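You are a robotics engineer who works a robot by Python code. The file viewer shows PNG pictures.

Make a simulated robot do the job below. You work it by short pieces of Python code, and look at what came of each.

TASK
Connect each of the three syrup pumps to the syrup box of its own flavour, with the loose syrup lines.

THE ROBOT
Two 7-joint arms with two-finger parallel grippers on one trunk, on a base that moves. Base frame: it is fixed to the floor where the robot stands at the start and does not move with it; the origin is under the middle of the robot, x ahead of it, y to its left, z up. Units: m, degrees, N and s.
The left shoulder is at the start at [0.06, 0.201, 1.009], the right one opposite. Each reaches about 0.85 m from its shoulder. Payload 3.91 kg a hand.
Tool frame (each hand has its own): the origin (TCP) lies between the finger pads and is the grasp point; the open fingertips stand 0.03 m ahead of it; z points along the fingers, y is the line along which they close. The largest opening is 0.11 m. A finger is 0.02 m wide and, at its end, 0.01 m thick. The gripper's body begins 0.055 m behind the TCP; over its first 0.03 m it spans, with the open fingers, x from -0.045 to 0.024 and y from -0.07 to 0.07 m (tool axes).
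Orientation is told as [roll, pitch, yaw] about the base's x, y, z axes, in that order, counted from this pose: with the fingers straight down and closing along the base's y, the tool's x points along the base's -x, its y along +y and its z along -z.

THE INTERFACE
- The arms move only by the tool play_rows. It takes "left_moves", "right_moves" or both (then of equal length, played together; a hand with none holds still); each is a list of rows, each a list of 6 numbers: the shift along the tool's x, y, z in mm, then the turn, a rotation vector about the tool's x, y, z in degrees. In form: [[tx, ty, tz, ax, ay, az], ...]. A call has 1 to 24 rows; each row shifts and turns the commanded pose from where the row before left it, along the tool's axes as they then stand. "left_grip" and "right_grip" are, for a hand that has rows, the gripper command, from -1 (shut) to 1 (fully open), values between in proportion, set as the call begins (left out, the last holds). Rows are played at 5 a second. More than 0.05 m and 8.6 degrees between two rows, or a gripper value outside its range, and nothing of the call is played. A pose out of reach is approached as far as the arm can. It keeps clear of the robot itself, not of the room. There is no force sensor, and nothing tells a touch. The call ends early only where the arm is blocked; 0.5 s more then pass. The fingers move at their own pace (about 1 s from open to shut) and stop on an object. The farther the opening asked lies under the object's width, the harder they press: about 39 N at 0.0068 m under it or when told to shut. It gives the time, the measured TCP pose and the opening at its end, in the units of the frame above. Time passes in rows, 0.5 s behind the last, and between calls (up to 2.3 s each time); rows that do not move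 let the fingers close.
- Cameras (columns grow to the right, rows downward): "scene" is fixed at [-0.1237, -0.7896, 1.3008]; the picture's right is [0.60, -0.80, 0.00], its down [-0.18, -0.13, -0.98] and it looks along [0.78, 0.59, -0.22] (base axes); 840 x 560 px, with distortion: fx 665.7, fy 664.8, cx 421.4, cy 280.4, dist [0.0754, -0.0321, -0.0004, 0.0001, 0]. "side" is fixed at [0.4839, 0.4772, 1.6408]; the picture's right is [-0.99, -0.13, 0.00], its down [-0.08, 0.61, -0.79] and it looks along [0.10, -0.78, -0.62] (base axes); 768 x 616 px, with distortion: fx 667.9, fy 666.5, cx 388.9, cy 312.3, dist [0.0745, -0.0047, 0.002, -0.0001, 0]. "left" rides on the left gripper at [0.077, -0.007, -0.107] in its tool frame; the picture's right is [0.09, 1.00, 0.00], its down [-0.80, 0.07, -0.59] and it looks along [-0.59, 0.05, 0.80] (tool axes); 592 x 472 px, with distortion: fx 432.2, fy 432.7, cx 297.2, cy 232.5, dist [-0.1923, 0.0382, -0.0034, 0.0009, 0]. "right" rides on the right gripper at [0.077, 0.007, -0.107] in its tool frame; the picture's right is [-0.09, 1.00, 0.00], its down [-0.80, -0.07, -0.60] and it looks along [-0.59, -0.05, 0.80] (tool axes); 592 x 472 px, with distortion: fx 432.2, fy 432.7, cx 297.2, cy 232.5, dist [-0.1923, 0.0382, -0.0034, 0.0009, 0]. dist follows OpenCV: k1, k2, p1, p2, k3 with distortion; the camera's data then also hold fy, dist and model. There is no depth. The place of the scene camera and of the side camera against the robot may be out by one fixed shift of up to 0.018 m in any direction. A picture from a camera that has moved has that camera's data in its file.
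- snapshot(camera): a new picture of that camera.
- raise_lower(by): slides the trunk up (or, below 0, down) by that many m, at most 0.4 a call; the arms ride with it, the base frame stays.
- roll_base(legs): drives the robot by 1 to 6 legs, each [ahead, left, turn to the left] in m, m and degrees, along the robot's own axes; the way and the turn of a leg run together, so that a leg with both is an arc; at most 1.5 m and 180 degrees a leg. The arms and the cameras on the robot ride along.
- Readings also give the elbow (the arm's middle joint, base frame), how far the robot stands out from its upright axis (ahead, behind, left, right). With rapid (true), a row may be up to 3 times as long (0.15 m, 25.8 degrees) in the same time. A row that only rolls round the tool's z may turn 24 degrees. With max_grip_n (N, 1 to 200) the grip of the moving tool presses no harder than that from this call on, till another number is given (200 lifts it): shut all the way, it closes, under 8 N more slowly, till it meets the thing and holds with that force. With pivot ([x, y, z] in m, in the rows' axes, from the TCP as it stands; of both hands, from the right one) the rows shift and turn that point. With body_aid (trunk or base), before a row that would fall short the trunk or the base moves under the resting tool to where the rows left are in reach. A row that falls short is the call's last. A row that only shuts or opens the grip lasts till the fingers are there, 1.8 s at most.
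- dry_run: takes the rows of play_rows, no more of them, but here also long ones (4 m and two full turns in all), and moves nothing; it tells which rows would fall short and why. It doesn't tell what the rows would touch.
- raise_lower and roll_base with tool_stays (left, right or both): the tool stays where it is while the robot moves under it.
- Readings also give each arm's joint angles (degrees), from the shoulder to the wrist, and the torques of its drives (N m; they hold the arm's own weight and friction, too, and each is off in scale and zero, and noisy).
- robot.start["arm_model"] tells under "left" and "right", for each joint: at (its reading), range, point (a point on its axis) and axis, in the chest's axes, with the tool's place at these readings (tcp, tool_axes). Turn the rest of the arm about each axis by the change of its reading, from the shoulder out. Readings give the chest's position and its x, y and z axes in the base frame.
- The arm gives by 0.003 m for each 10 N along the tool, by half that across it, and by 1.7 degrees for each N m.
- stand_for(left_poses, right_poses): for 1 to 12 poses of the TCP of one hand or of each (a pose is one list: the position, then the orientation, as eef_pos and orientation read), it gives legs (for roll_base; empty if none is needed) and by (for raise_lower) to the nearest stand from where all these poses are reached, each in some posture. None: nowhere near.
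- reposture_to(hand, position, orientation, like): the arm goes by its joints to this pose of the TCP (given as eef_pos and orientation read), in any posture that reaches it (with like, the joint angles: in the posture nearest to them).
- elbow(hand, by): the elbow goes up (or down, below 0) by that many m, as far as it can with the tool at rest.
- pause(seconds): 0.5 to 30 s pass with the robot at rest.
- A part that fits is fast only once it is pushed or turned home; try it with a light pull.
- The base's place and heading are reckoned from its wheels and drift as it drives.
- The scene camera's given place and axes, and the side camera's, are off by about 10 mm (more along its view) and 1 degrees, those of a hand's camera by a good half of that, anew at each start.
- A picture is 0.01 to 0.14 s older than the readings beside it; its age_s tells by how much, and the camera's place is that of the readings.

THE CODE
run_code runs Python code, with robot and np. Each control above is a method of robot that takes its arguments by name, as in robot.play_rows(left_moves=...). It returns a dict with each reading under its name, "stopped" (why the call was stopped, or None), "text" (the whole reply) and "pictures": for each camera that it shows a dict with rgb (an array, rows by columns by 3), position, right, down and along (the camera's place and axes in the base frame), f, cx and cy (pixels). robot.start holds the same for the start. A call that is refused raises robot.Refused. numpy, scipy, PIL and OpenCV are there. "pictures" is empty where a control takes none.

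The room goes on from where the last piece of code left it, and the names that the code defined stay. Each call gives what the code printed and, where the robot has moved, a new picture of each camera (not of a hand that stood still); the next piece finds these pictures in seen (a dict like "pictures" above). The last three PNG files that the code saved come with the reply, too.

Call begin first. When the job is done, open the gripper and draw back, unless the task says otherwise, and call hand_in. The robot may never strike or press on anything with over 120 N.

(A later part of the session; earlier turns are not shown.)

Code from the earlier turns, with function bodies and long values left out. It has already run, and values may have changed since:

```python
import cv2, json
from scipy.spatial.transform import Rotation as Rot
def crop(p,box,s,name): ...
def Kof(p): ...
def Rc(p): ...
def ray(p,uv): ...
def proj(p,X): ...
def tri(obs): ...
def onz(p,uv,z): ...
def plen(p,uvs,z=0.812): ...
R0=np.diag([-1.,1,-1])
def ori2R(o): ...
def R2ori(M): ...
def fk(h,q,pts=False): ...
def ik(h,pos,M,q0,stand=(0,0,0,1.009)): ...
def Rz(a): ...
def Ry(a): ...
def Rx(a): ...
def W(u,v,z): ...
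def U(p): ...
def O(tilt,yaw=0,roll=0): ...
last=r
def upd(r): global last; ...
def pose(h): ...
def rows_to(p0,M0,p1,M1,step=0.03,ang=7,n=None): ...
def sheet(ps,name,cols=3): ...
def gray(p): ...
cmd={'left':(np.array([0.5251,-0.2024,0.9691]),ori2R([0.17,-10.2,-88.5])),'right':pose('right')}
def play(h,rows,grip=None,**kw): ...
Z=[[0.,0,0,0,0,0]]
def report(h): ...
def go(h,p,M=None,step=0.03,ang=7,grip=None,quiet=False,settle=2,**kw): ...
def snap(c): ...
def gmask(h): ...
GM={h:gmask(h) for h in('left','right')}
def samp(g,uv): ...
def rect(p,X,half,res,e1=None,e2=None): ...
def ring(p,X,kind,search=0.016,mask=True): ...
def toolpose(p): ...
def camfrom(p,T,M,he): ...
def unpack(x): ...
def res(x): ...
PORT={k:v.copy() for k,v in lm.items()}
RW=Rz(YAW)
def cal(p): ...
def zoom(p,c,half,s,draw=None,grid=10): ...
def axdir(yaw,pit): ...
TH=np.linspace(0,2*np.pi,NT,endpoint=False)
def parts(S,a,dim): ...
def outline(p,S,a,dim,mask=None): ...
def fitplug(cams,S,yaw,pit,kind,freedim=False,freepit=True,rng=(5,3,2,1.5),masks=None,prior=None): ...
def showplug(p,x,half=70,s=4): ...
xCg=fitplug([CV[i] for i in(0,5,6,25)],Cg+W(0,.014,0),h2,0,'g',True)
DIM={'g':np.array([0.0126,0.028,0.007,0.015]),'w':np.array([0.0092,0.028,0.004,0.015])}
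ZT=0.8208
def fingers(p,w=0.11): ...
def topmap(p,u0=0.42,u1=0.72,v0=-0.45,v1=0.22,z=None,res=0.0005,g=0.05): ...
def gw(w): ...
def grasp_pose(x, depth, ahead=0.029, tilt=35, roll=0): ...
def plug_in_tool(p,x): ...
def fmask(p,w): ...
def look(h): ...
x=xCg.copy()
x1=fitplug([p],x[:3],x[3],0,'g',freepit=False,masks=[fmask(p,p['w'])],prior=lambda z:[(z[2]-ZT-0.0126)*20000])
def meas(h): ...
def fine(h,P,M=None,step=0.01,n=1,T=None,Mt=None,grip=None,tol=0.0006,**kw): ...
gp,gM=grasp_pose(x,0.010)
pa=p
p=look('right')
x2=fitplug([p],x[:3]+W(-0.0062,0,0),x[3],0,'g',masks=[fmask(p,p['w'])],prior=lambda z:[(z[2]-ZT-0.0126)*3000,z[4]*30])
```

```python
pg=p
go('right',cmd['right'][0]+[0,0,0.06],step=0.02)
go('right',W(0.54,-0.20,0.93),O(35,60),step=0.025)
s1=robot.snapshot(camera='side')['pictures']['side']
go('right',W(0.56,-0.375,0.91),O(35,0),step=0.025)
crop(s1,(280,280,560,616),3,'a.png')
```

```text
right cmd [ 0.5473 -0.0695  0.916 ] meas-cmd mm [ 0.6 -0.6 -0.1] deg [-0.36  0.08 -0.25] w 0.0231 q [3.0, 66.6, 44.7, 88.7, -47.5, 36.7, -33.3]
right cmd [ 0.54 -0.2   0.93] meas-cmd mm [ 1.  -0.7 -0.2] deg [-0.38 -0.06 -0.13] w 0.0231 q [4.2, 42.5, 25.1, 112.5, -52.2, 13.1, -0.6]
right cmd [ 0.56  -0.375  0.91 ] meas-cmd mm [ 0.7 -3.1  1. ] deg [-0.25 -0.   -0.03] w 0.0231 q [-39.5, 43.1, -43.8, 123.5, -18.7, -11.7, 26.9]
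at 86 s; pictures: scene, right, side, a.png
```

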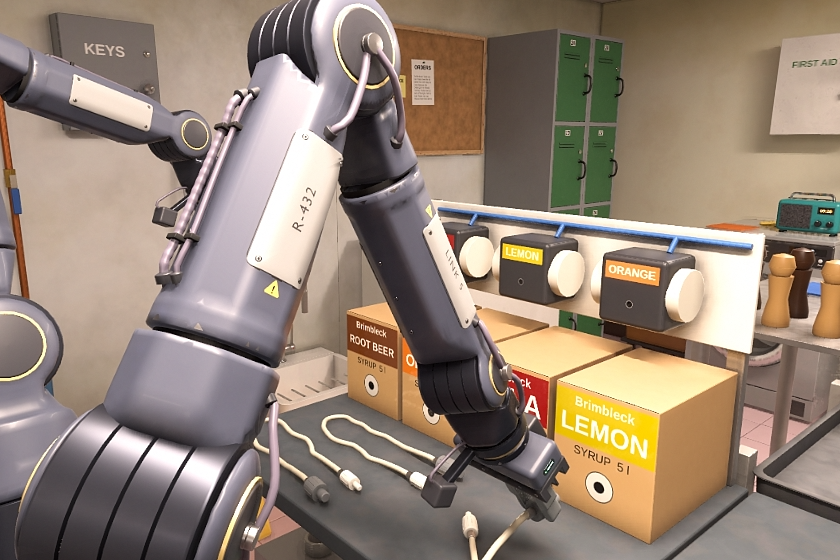

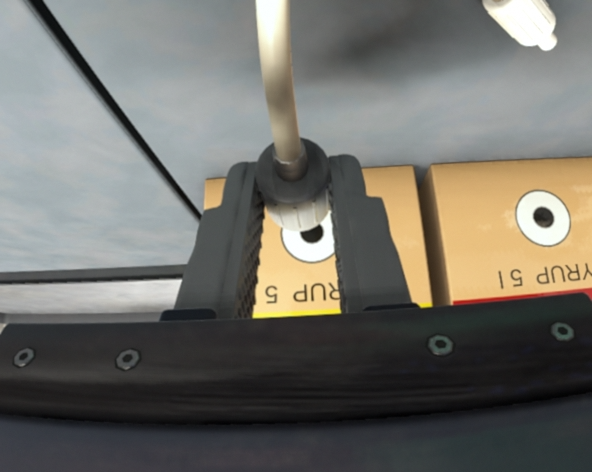

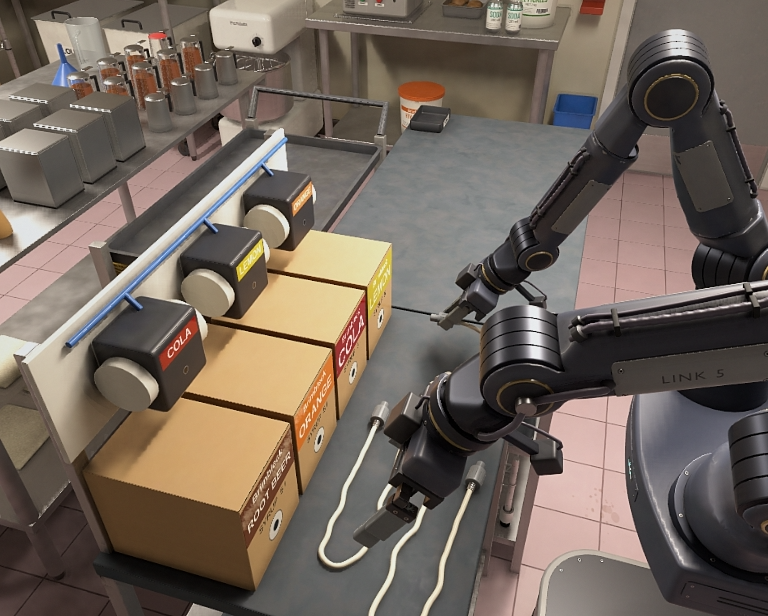

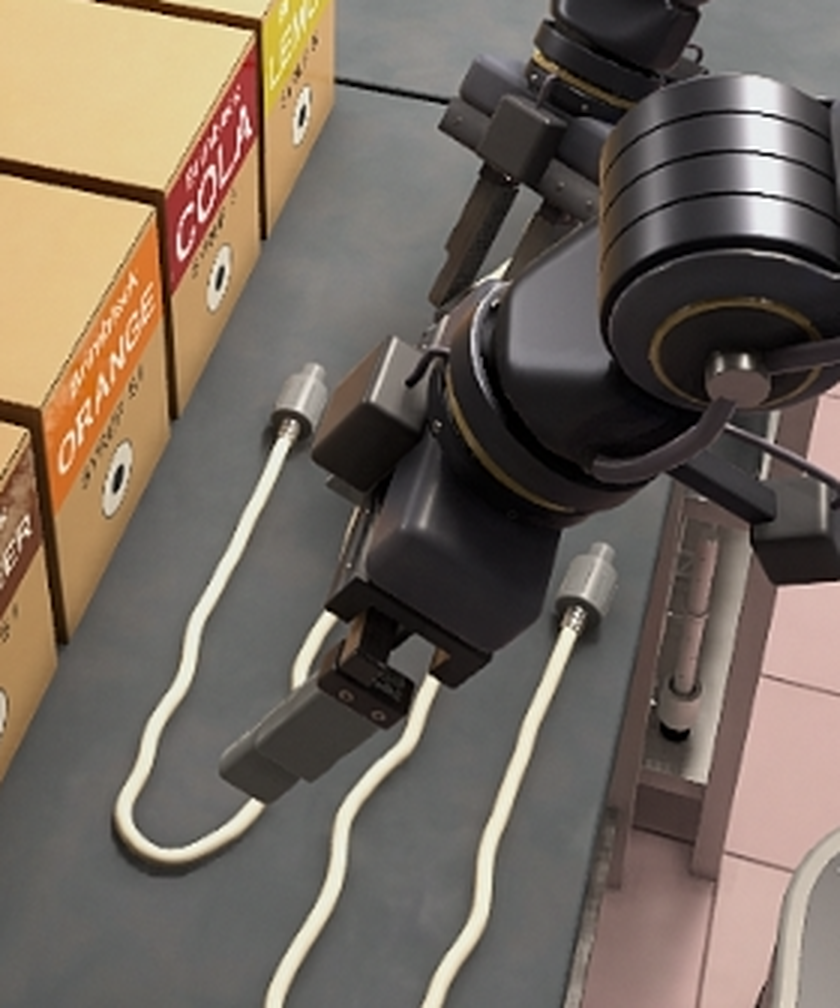

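```python
go('left',W(0.53,-0.03,1.04),O(25,-70))
go('left',W(0.55,-0.17,0.97),O(30,-90))
pl=look('left'); pr=look('right')
crop(pl,(100,0,500,330),3,'a.png')
```

```text
left cmd [ 0.53 -0.03  1.04] meas-cmd mm [ 1.4 -0.3  0.4] deg [-0.22  0.02 -0.2 ] w 0.1101 q [1.7, 18.7, 3.4, 103.5, 3.4, 49.7, -73.1]
left cmd [ 0.55 -0.17  0.97] meas-cmd mm [-0.4  0.4  2.6] deg [-0.   -0.17 -0.06] w 0.1101 q [-4.0, 39.0, 11.8, 97.1, 3.4, 42.6, -80.4]
at 90 s; pictures: scene, left, side, a.png
```

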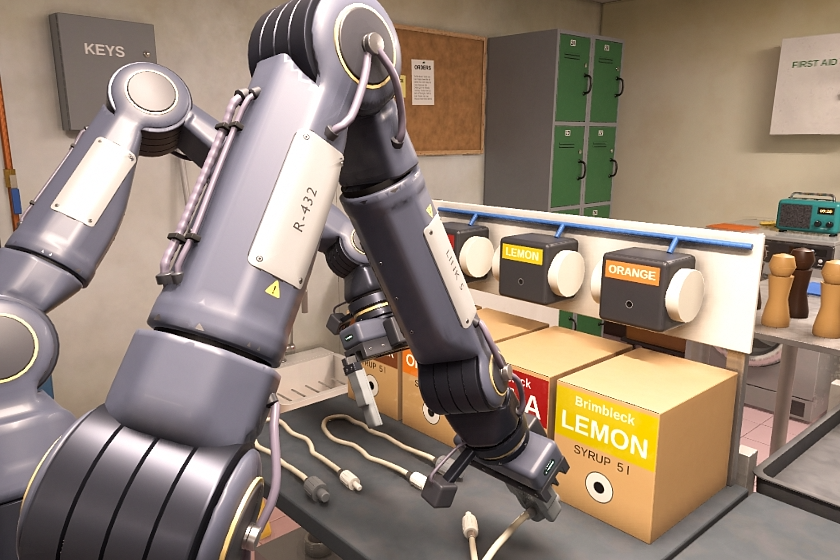

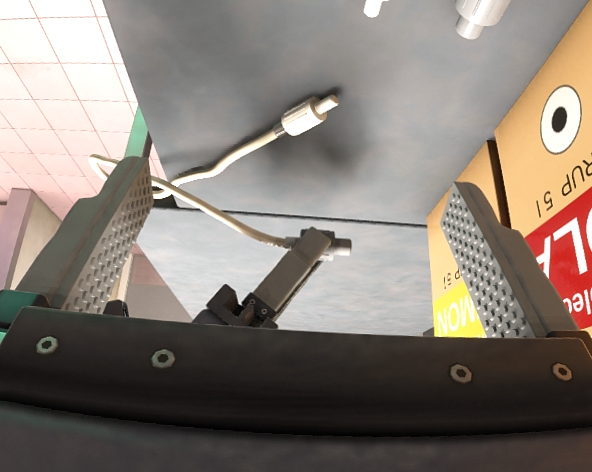

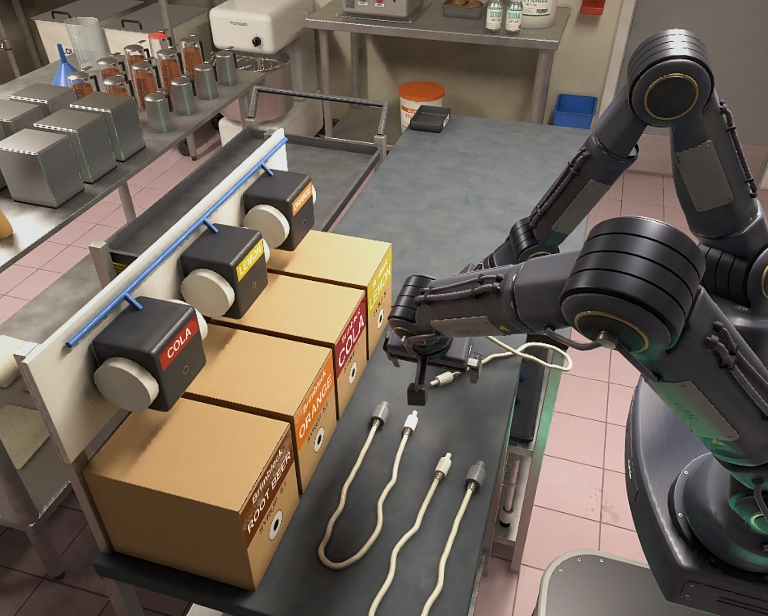

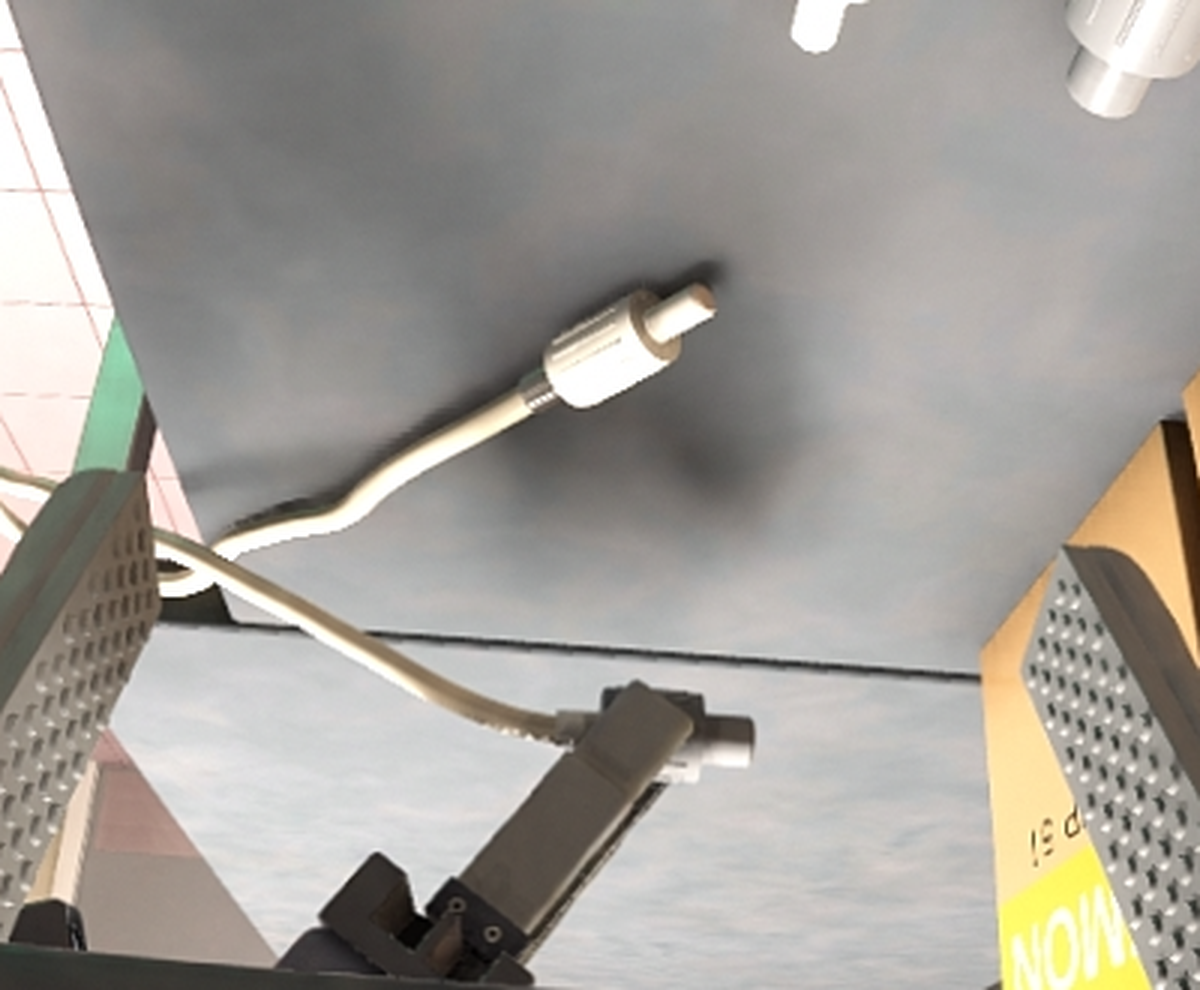

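```python
def yp(a): b=U(a); return np.arctan2(b[1],b[0]),np.arcsin(b[2])
def held_world(p,St,at): return p['T']+p['Mt']@St,p['Mt']@at
def othermask(p,q,w):
    m=fmask(p,p['w'])
    for s in(-1,1):
        if (q['Mt'].T@(p['position']-q['T']))[1]*s<0: continue
        P=np.array([(x,s*y,z) for x in(-0.0105,0.0105) for y in(w/2-0.0005,w/2+0.012) for z in(-0.06,0.03)])
        cv2.fillConvexPoly(m,cv2.convexHull(proj(p,q['T']+P@q['Mt'].T).astype(np.int32)),1)
    return m
St,at=np.array([-0.0132,0,0.0351]),np.array([-0.819,0,0.574])
M=O(35); tgt=PORT['b_lemon']+W(-0.03,0,0)-M@St
go('right',tgt+W(-0.02,0,0),M,step=0.02)
pr=fine('right',tgt,M)
go('left',W(0.60,-0.22,0.90),O(35,-80))
pl=look('left')
Sw,aw=held_world(pr,St,at)
x3=fitplug([pr,pl],Sw,*yp(aw),'g',masks=[fmask(pr,pr['w']),othermask(pl,pr,pr['w'])])
print(plug_in_tool(pr,x3))
d=ring(pl,PORT['b_lemon'],'b'); print(d and U(d[3]))
def circ(X,r): return X+np.cos(np.r_[TH,0])[:,None]*r*W(0,1,0)+np.sin(np.r_[TH,0])[:,None]*r*W(0,0,1)
sheet([showplug(pr,x3,80,4),showplug(pl,x3,80,4),zoom(pr,proj(pr,PORT['b_lemon'])[0],80,4,[(circ(PORT['b_lemon'],0.0203),(0,255,0))]),zoom(pl,proj(pl,PORT['b_lemon'])[0],80,4,[(circ(PORT['b_lemon'],0.0203),(0,255,0))])],'a.png',2)
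```

```text
right cmd [ 0.6197 -0.3749  0.887 ] meas-cmd mm [ 0.3 -2.6 -0.6] deg [-0.25 -0.   -0.03] w 0.0231 q [-30.0, 49.2, -36.6, 111.1, -20.2, -8.3, 27.5]
right at [ 0.64   -0.374   0.8873] err [0.4 1.  0.3] [-0.23 -0.04  0.13] w 0.0231
left cmd [ 0.6  -0.22  0.9 ] meas-cmd mm [1.  1.1 1.7] deg [-0.01  0.08 -0.22] w 0.1101 q [-4.4, 53.9, 12.2, 89.2, 6.9, 29.7, -76.8]
g shoulder [ 0.6683 -0.3735  0.8668] yaw,pit [ 0.6 -0.7] dim [12.6 28.   7.  15. ] med 0.25 115
(array([-0.0113,  0.0005,  0.033 ]), array([-0.8119,  0.0083,  0.5837]))
[ 0.7006 -0.3751  0.8658]
at 94 s; pictures: scene, right, left, side, a.png
```

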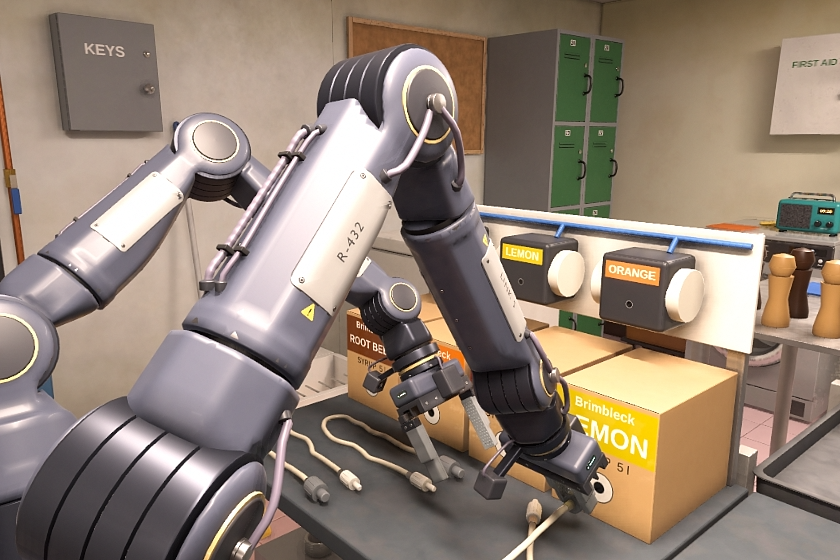

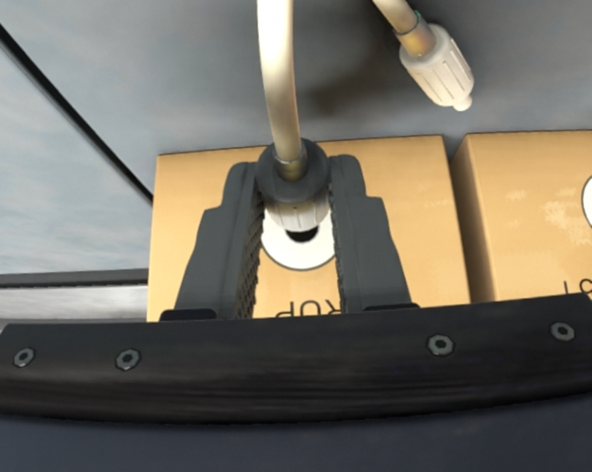

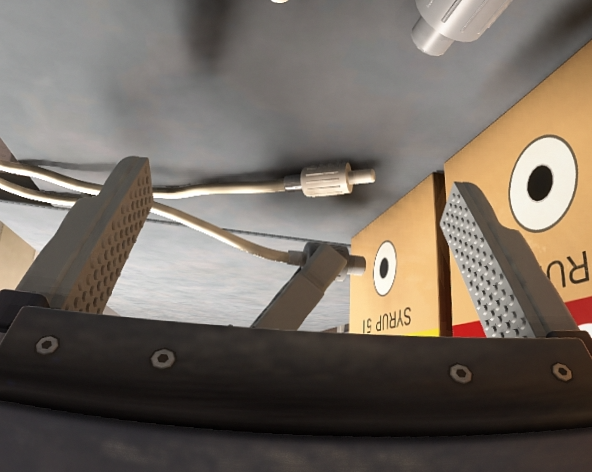

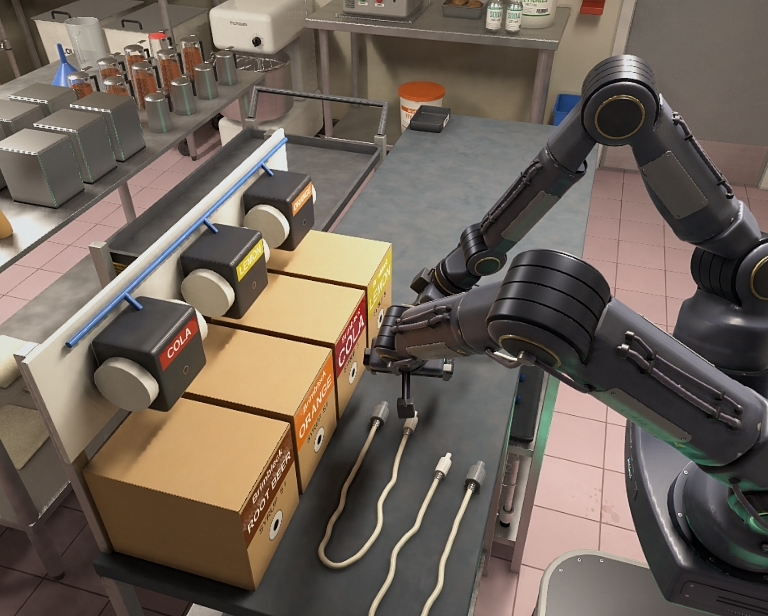

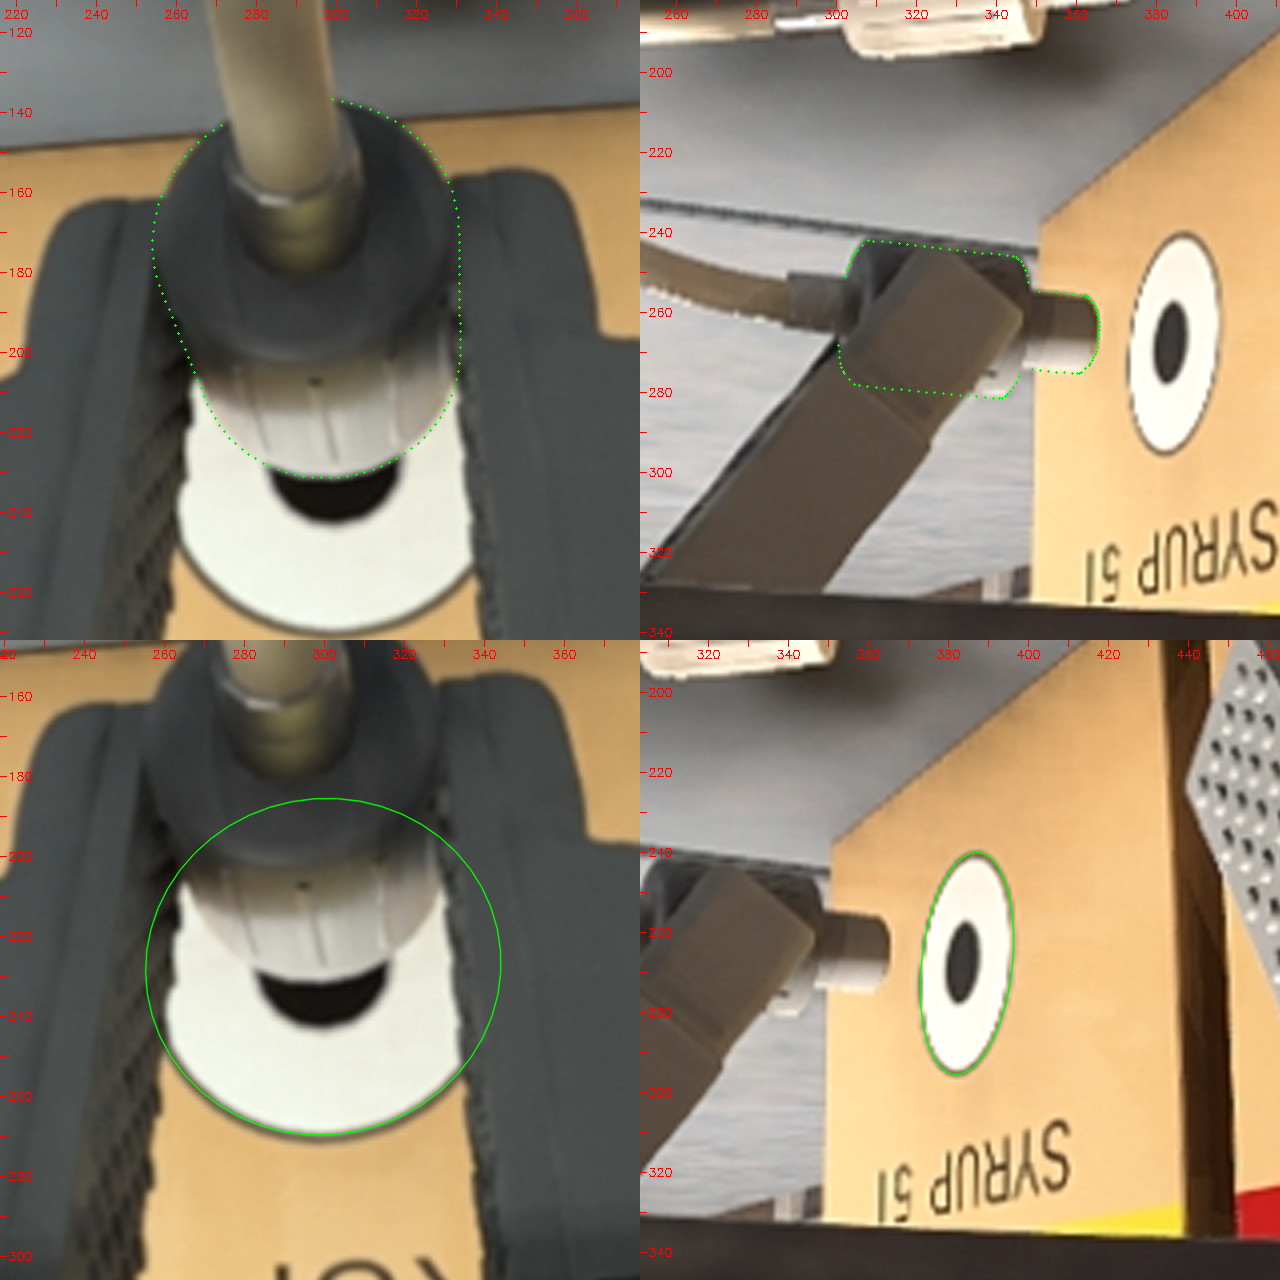

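```python
St,at=plug_in_tool(pr,x3)
def jac(h,q):
    t0,M0=fk(h,q); J=[]
    for i in range(7):
        d=np.array(q,float); d[i]+=0.01; t,Mq=fk(h,d); J.append(np.r_[(t-t0),Rot.from_matrix(Mq@M0.T).as_rotvec()]/np.radians(0.01))
    return np.array(J).T
def force(h,tau0):
    J=jac(h,last[h+'_joint angles']); dt=np.array(last[h+'_joint torques'])-tau0
    return U(np.array(last['chest axes']).T@np.linalg.lstsq(J[:3].T,dt,rcond=None)[0]).round(1)
def check(h,o,port,kind,name='a.png',half=60,s=5):
    ph=look(h); po=look(o)
    Sw,aw=held_world(ph,St,at)
    x=fitplug([ph,po],Sw,*yp(aw),kind,masks=[fmask(ph,ph['w']),othermask(po,ph,ph['w'])],rng=(3,2,1.5))
    tip=x[:3]+0.015*axdir(x[3],x[4]); print('tip-port',(U(tip-PORT[port])*1000).round(1),'model tip-port',(U(Sw+0.015*aw-PORT[port])*1000).round(1),'in tool',plug_in_tool(ph,x))
    r0=0.0203 if port[0]=='b' else 0.005
    dr=[(circ(PORT[port],r0),(0,255,0))]
    sheet([showplug(ph,x,half,s),showplug(po,x,half,s),zoom(ph,proj(ph,PORT[port])[0],half,s,dr),zoom(po,proj(po,PORT[port])[0],half,s,dr)],name,2)
    return x,ph,po
go('right',cmd['right'][0]+W(0.0143,-0.0015,-0.0008),step=0.005)
x4,pr,pl=check('right','left','b_lemon','g')
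```

```text
right cmd [ 0.6537 -0.3742  0.8869] meas-cmd mm [ 1.1 -3.1  0.3] deg [-0.46 -0.03 -0.01] w 0.0231 q [-26.0, 50.6, -32.8, 103.7, -21.1, -3.4, 27.1]
g shoulder [ 0.6833 -0.376   0.8655] yaw,pit [ 1.3 -1.2] dim [12.6 28.   7.  15. ] med 0.28 105
tip-port [-2.3 -0.7 -0.6] model tip-port [-3.1 -1.1  0.2] in tool (array([-0.0116,  0.0007,  0.034 ]), array([-0.8064,  0.0216,  0.5909]))
at 96 s; pictures: scene, right, side, a.png
```

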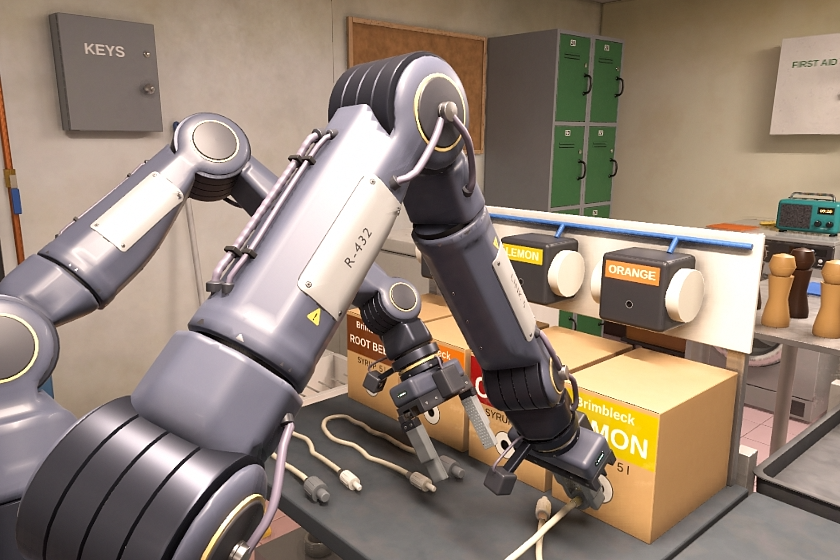

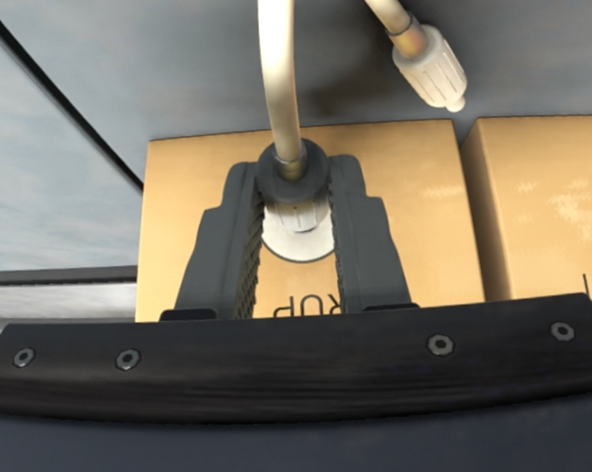

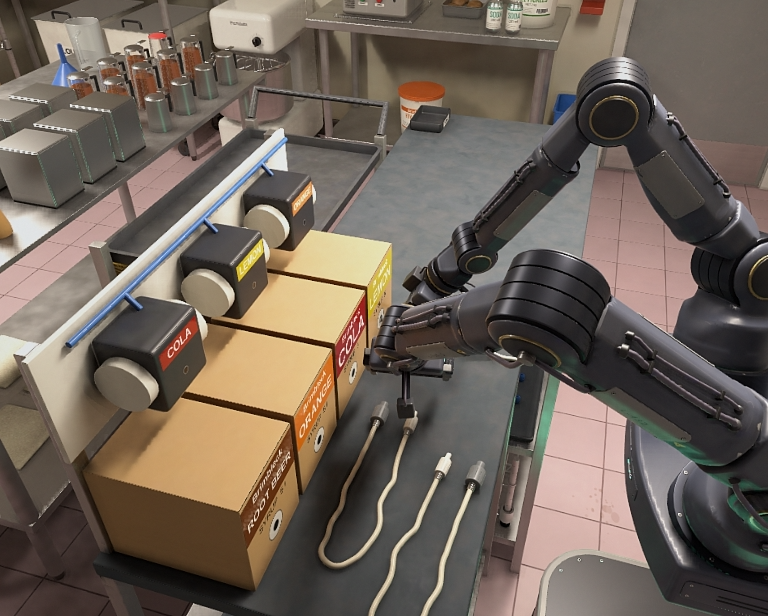

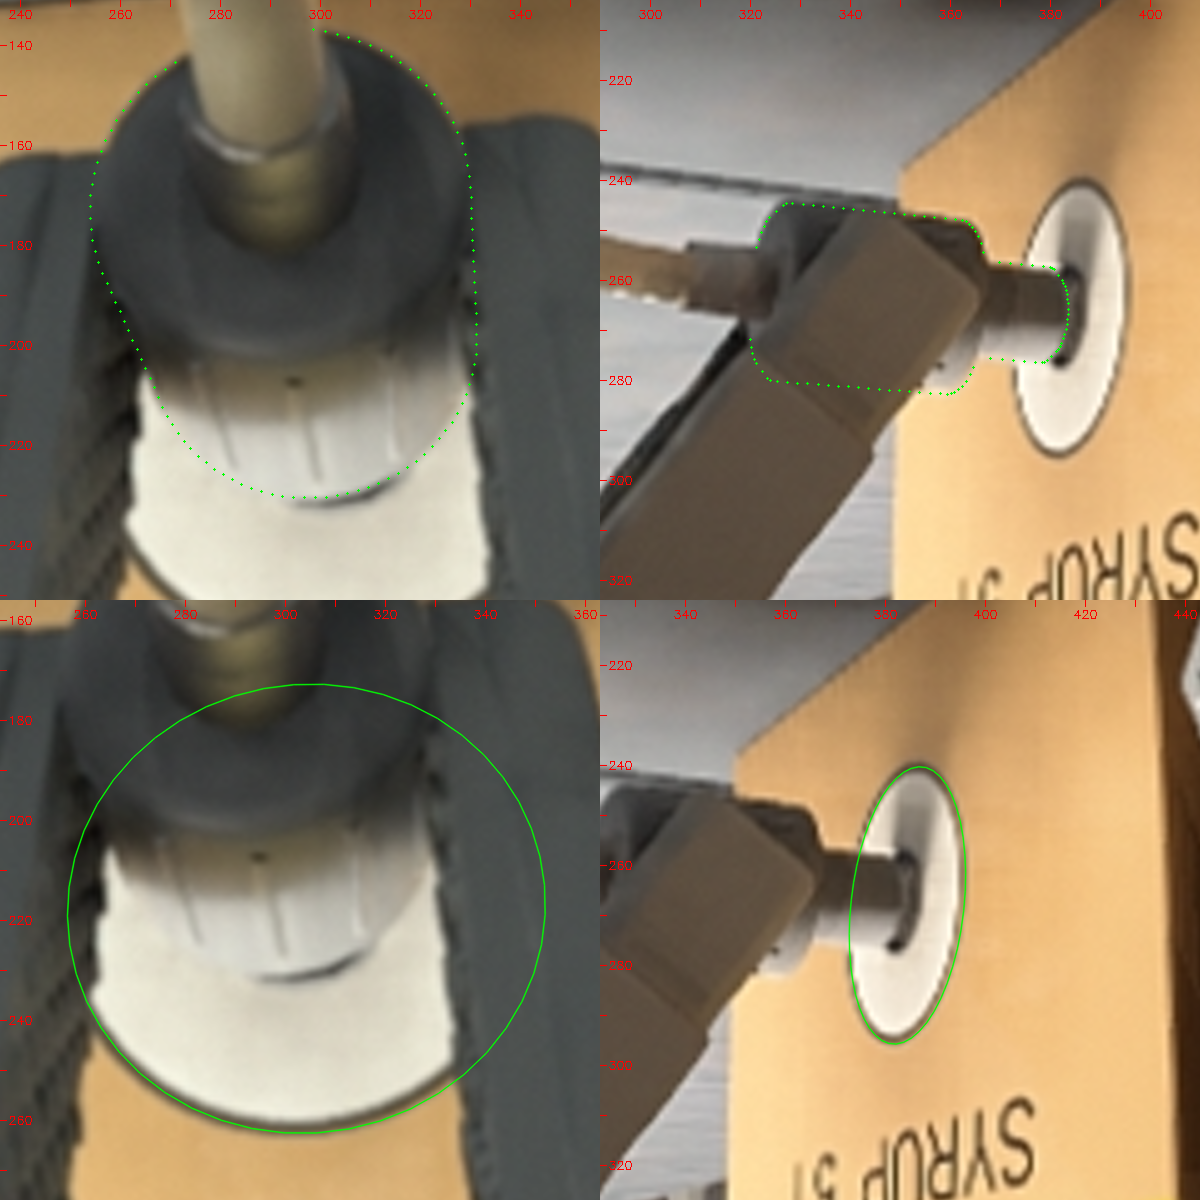

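```python
go('right',cmd['right'][0]+W(0.0005,0.0006,0.0002),step=0.005)
tau0=np.array(last['right_joint torques'])
for i in range(3):
    go('right',cmd['right'][0]+W(0.003,0,0),step=0.0015,settle=1); print(force('right',tau0))
x4,pr,pl=check('right','left','b_lemon','g')
```

```text
right cmd [ 0.6542 -0.3736  0.8871] meas-cmd mm [ 1.6 -1.   0.8] deg [-0.46 -0.03 -0.01] w 0.0229 q [-26.1, 50.7, -32.8, 103.5, -21.0, -3.2, 27.2]
right cmd [ 0.6572 -0.3736  0.8871] meas-cmd mm [ 0.5 -0.7  0.8] deg [-0.46 -0.03 -0.01] w 0.0229 q [-25.9, 50.9, -32.5, 102.8, -21.0, -2.8, 27.2]
[ 2.6  1.2 -0.6]
right cmd [ 0.6602 -0.3736  0.8871] meas-cmd mm [-1.1 -1.  -1.1] deg [-0.46 -0.03 -0.11] w 0.0229 q [-25.6, 51.1, -32.3, 102.3, -21.0, -2.6, 27.1]
[ 3.2  1.9 -1.3]
right cmd [ 0.6632 -0.3736  0.8871] meas-cmd mm [-2.8 -0.7 -1. ] deg [-0.46 -0.03  0.09] w 0.0229 q [-25.0, 51.1, -31.8, 101.9, -21.3, -2.2, 26.9]
[ 8.   0.1 -2.6]
g shoulder [ 0.6912 -0.3749  0.8655] yaw,pit [1.3 0.6] dim [12.6 28.   7.  15. ] med 0.41 90
tip-port [ 5.5  0.4 -0.2] model tip-port [3.9 0.3 0.1] in tool (array([-0.0124,  0.0004,  0.0344]), array([-0.8243,  0.0227,  0.5657]))
at 99 s; pictures: scene, right, side, a.png
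```

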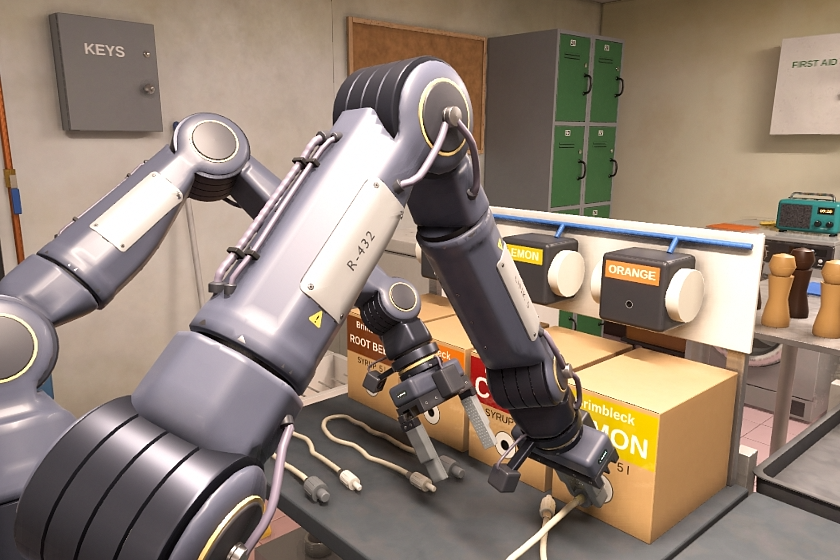

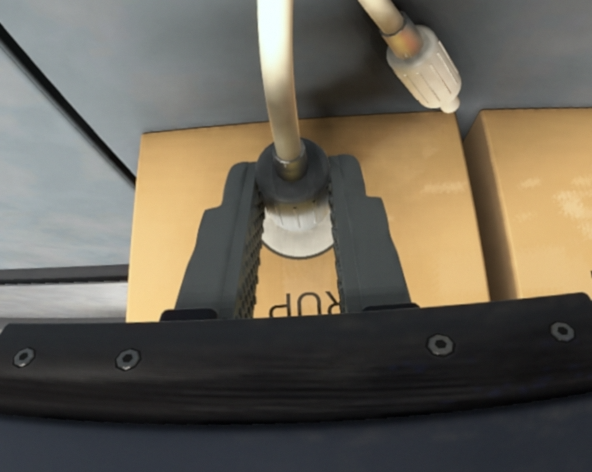

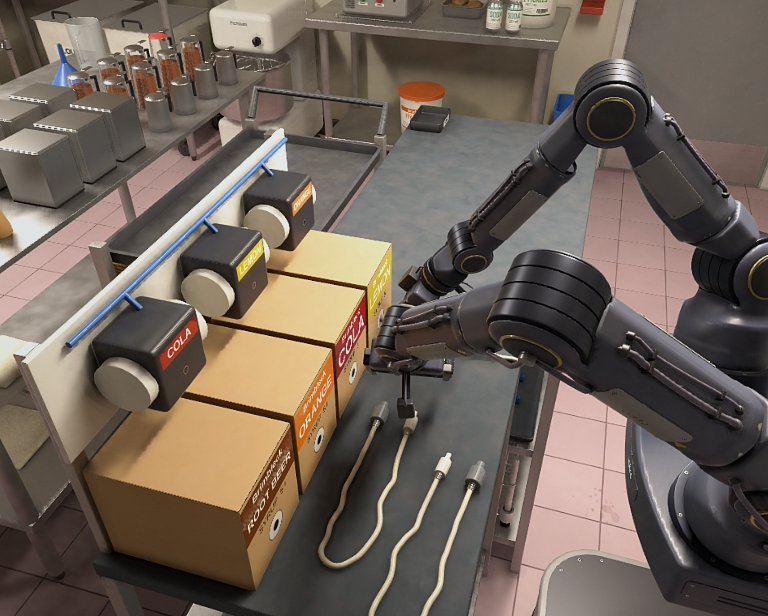

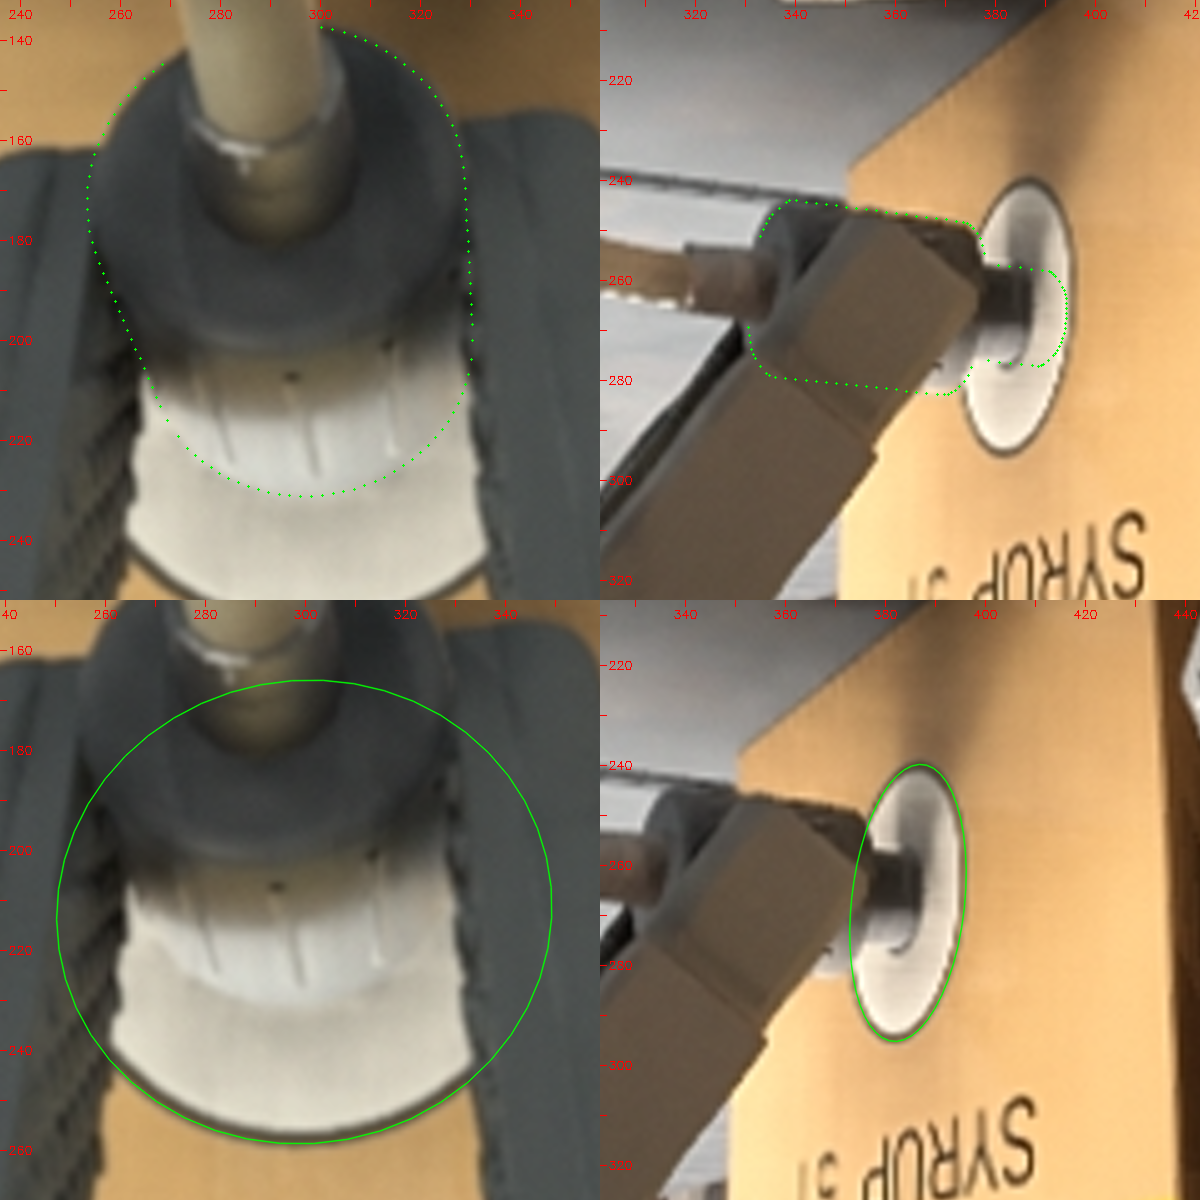

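```python
def push(h,port,n,d=0.002,fmax=24):
    for i in range(n):
        go(h,cmd[h][0]+W(d,0,0),step=0.002,settle=1,quiet=True); T,M=pose(h); F=force(h,tau0)
        print('cmd u %.4f'%U(cmd[h][0])[0],'shoulder-port',(U(T+M@St-PORT[port])*1000).round(1),'F',F)
        if abs(F[0])>fmax: break
St=np.array([-0.0118,0.0005,0.0338])
push('right','b_lemon',8)
x4,pr,pl=check('right','left','b_lemon','g')
```

```text
cmd u 0.6652 shoulder-port [-7.5  0.6 -0.7] F [ 8.7  1.4 -4. ]
cmd u 0.6672 shoulder-port [-6.3  0.1  0.5] F [11.5  1.5 -3.7]
cmd u 0.6692 shoulder-port [-6.  -0.7 -0.7] F [16.8  1.7 -3.5]
cmd u 0.6712 shoulder-port [-4.4  1.   0.6] F [19.8  1.8 -5.6]
cmd u 0.6732 shoulder-port [-5.1  0.8  1.4] F [23.6  0.2 -6.3]
cmd u 0.6752 shoulder-port [-0.7  0.7 -1.2] F [20.3  2.  -6.1]
cmd u 0.6772 shoulder-port [-0.6  0.7 -1.1] F [25.1  2.  -6.5]
g shoulder [ 0.7001 -0.3742  0.8654] yaw,pit [-0. -1.] dim [12.6 28.   7.  15. ] med 0.29 80
tip-port [14.4  0.7 -0.6] model tip-port [14.6  1.1 -0.8] in tool (array([-0.0117,  0.0002,  0.0337]), array([-0.8178,  0.0013,  0.5755]))
at 105 s; pictures: scene, right, side, a.png
```

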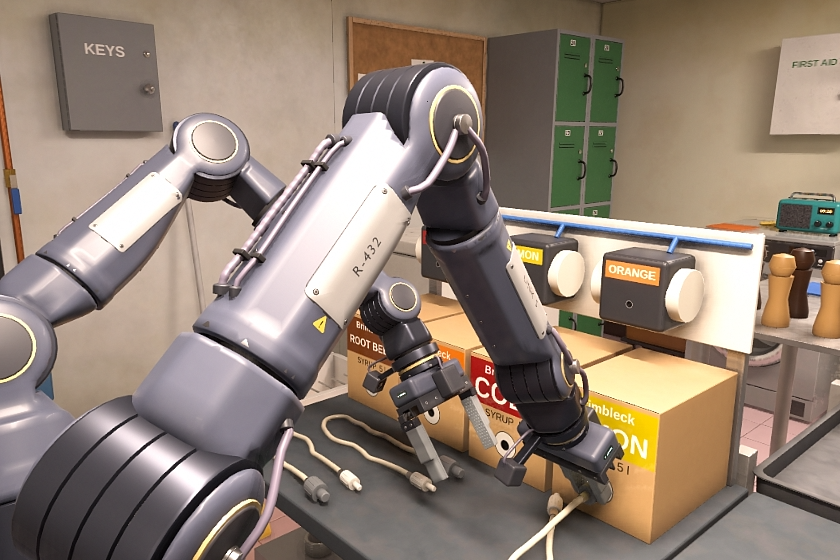

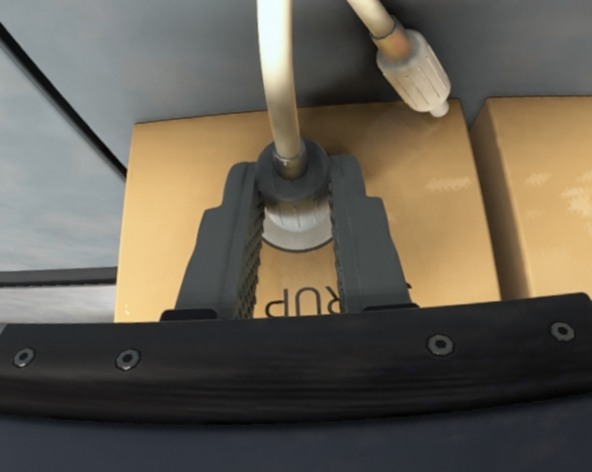

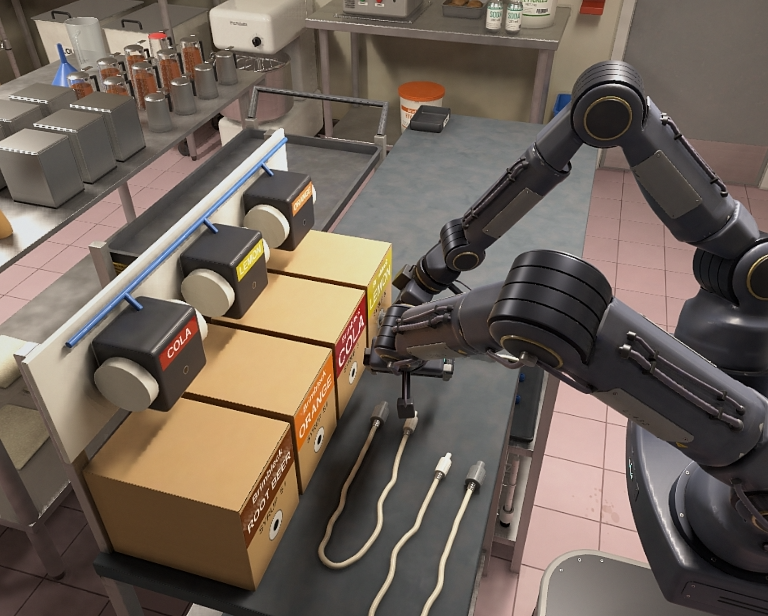

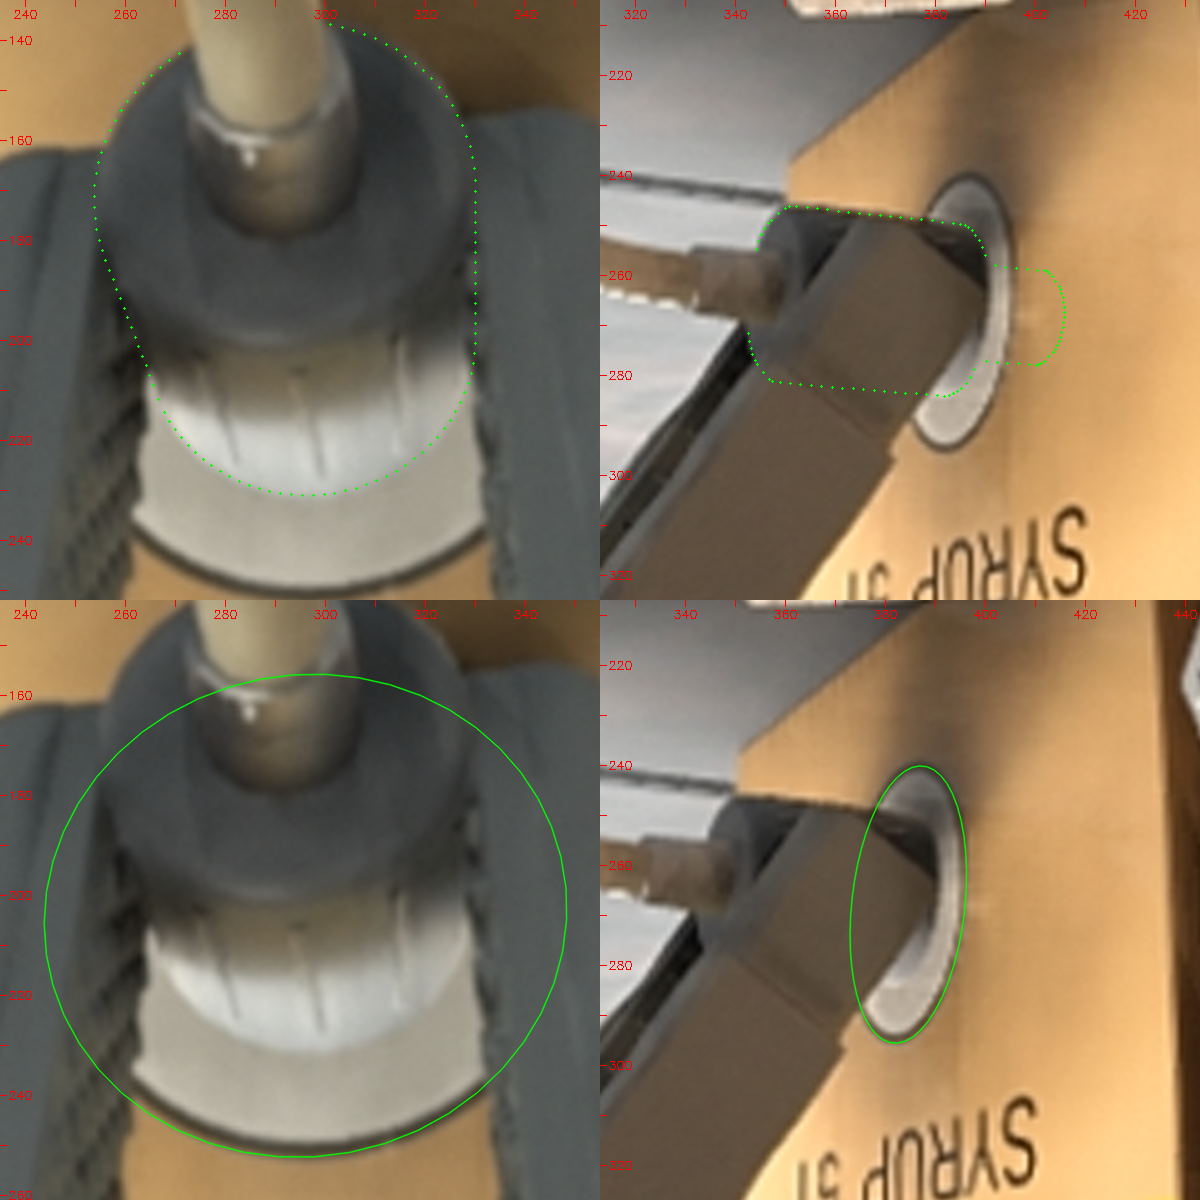

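```python
push('right','b_lemon',1,0.0015,fmax=35)
push('right','b_lemon',6,-0.002,fmax=35)
x4,pr,pl=check('right','left','b_lemon','g')
```

```text
cmd u 0.6787 shoulder-port [-0.5  0.7 -1.1] F [31.3  2.8 -8.7]
cmd u 0.6767 shoulder-port [-0.5  0.7 -1.1] F [24.4  1.3 -6.7]
cmd u 0.6747 shoulder-port [-0.6  0.7 -1.1] F [18.7  0.8 -5.1]
cmd u 0.6727 shoulder-port [-0.5  0.7 -1. ] F [ 9.8  0.4 -2.2]
cmd u 0.6707 shoulder-port [-0.6  0.7 -1.1] F [ 7.1  0.  -1. ]
cmd u 0.6687 shoulder-port [-0.6  0.7 -1. ] F [-3.6  1.6  2.2]
cmd u 0.6667 shoulder-port [-0.7  0.6 -0.9] F [-11.9   3.1   4.2]
g shoulder [ 0.7017 -0.3749  0.8647] yaw,pit [0.5 1. ] dim [12.6 28.   7.  15. ] med 0.25 73
tip-port [16.   0.2 -0.8] model tip-port [14.4  0.5 -0.7] in tool (array([-0.0129,  0.0002,  0.0351]), array([-0.8266,  0.0142,  0.5626]))
at 109 s; pictures: scene, side, a.png
```

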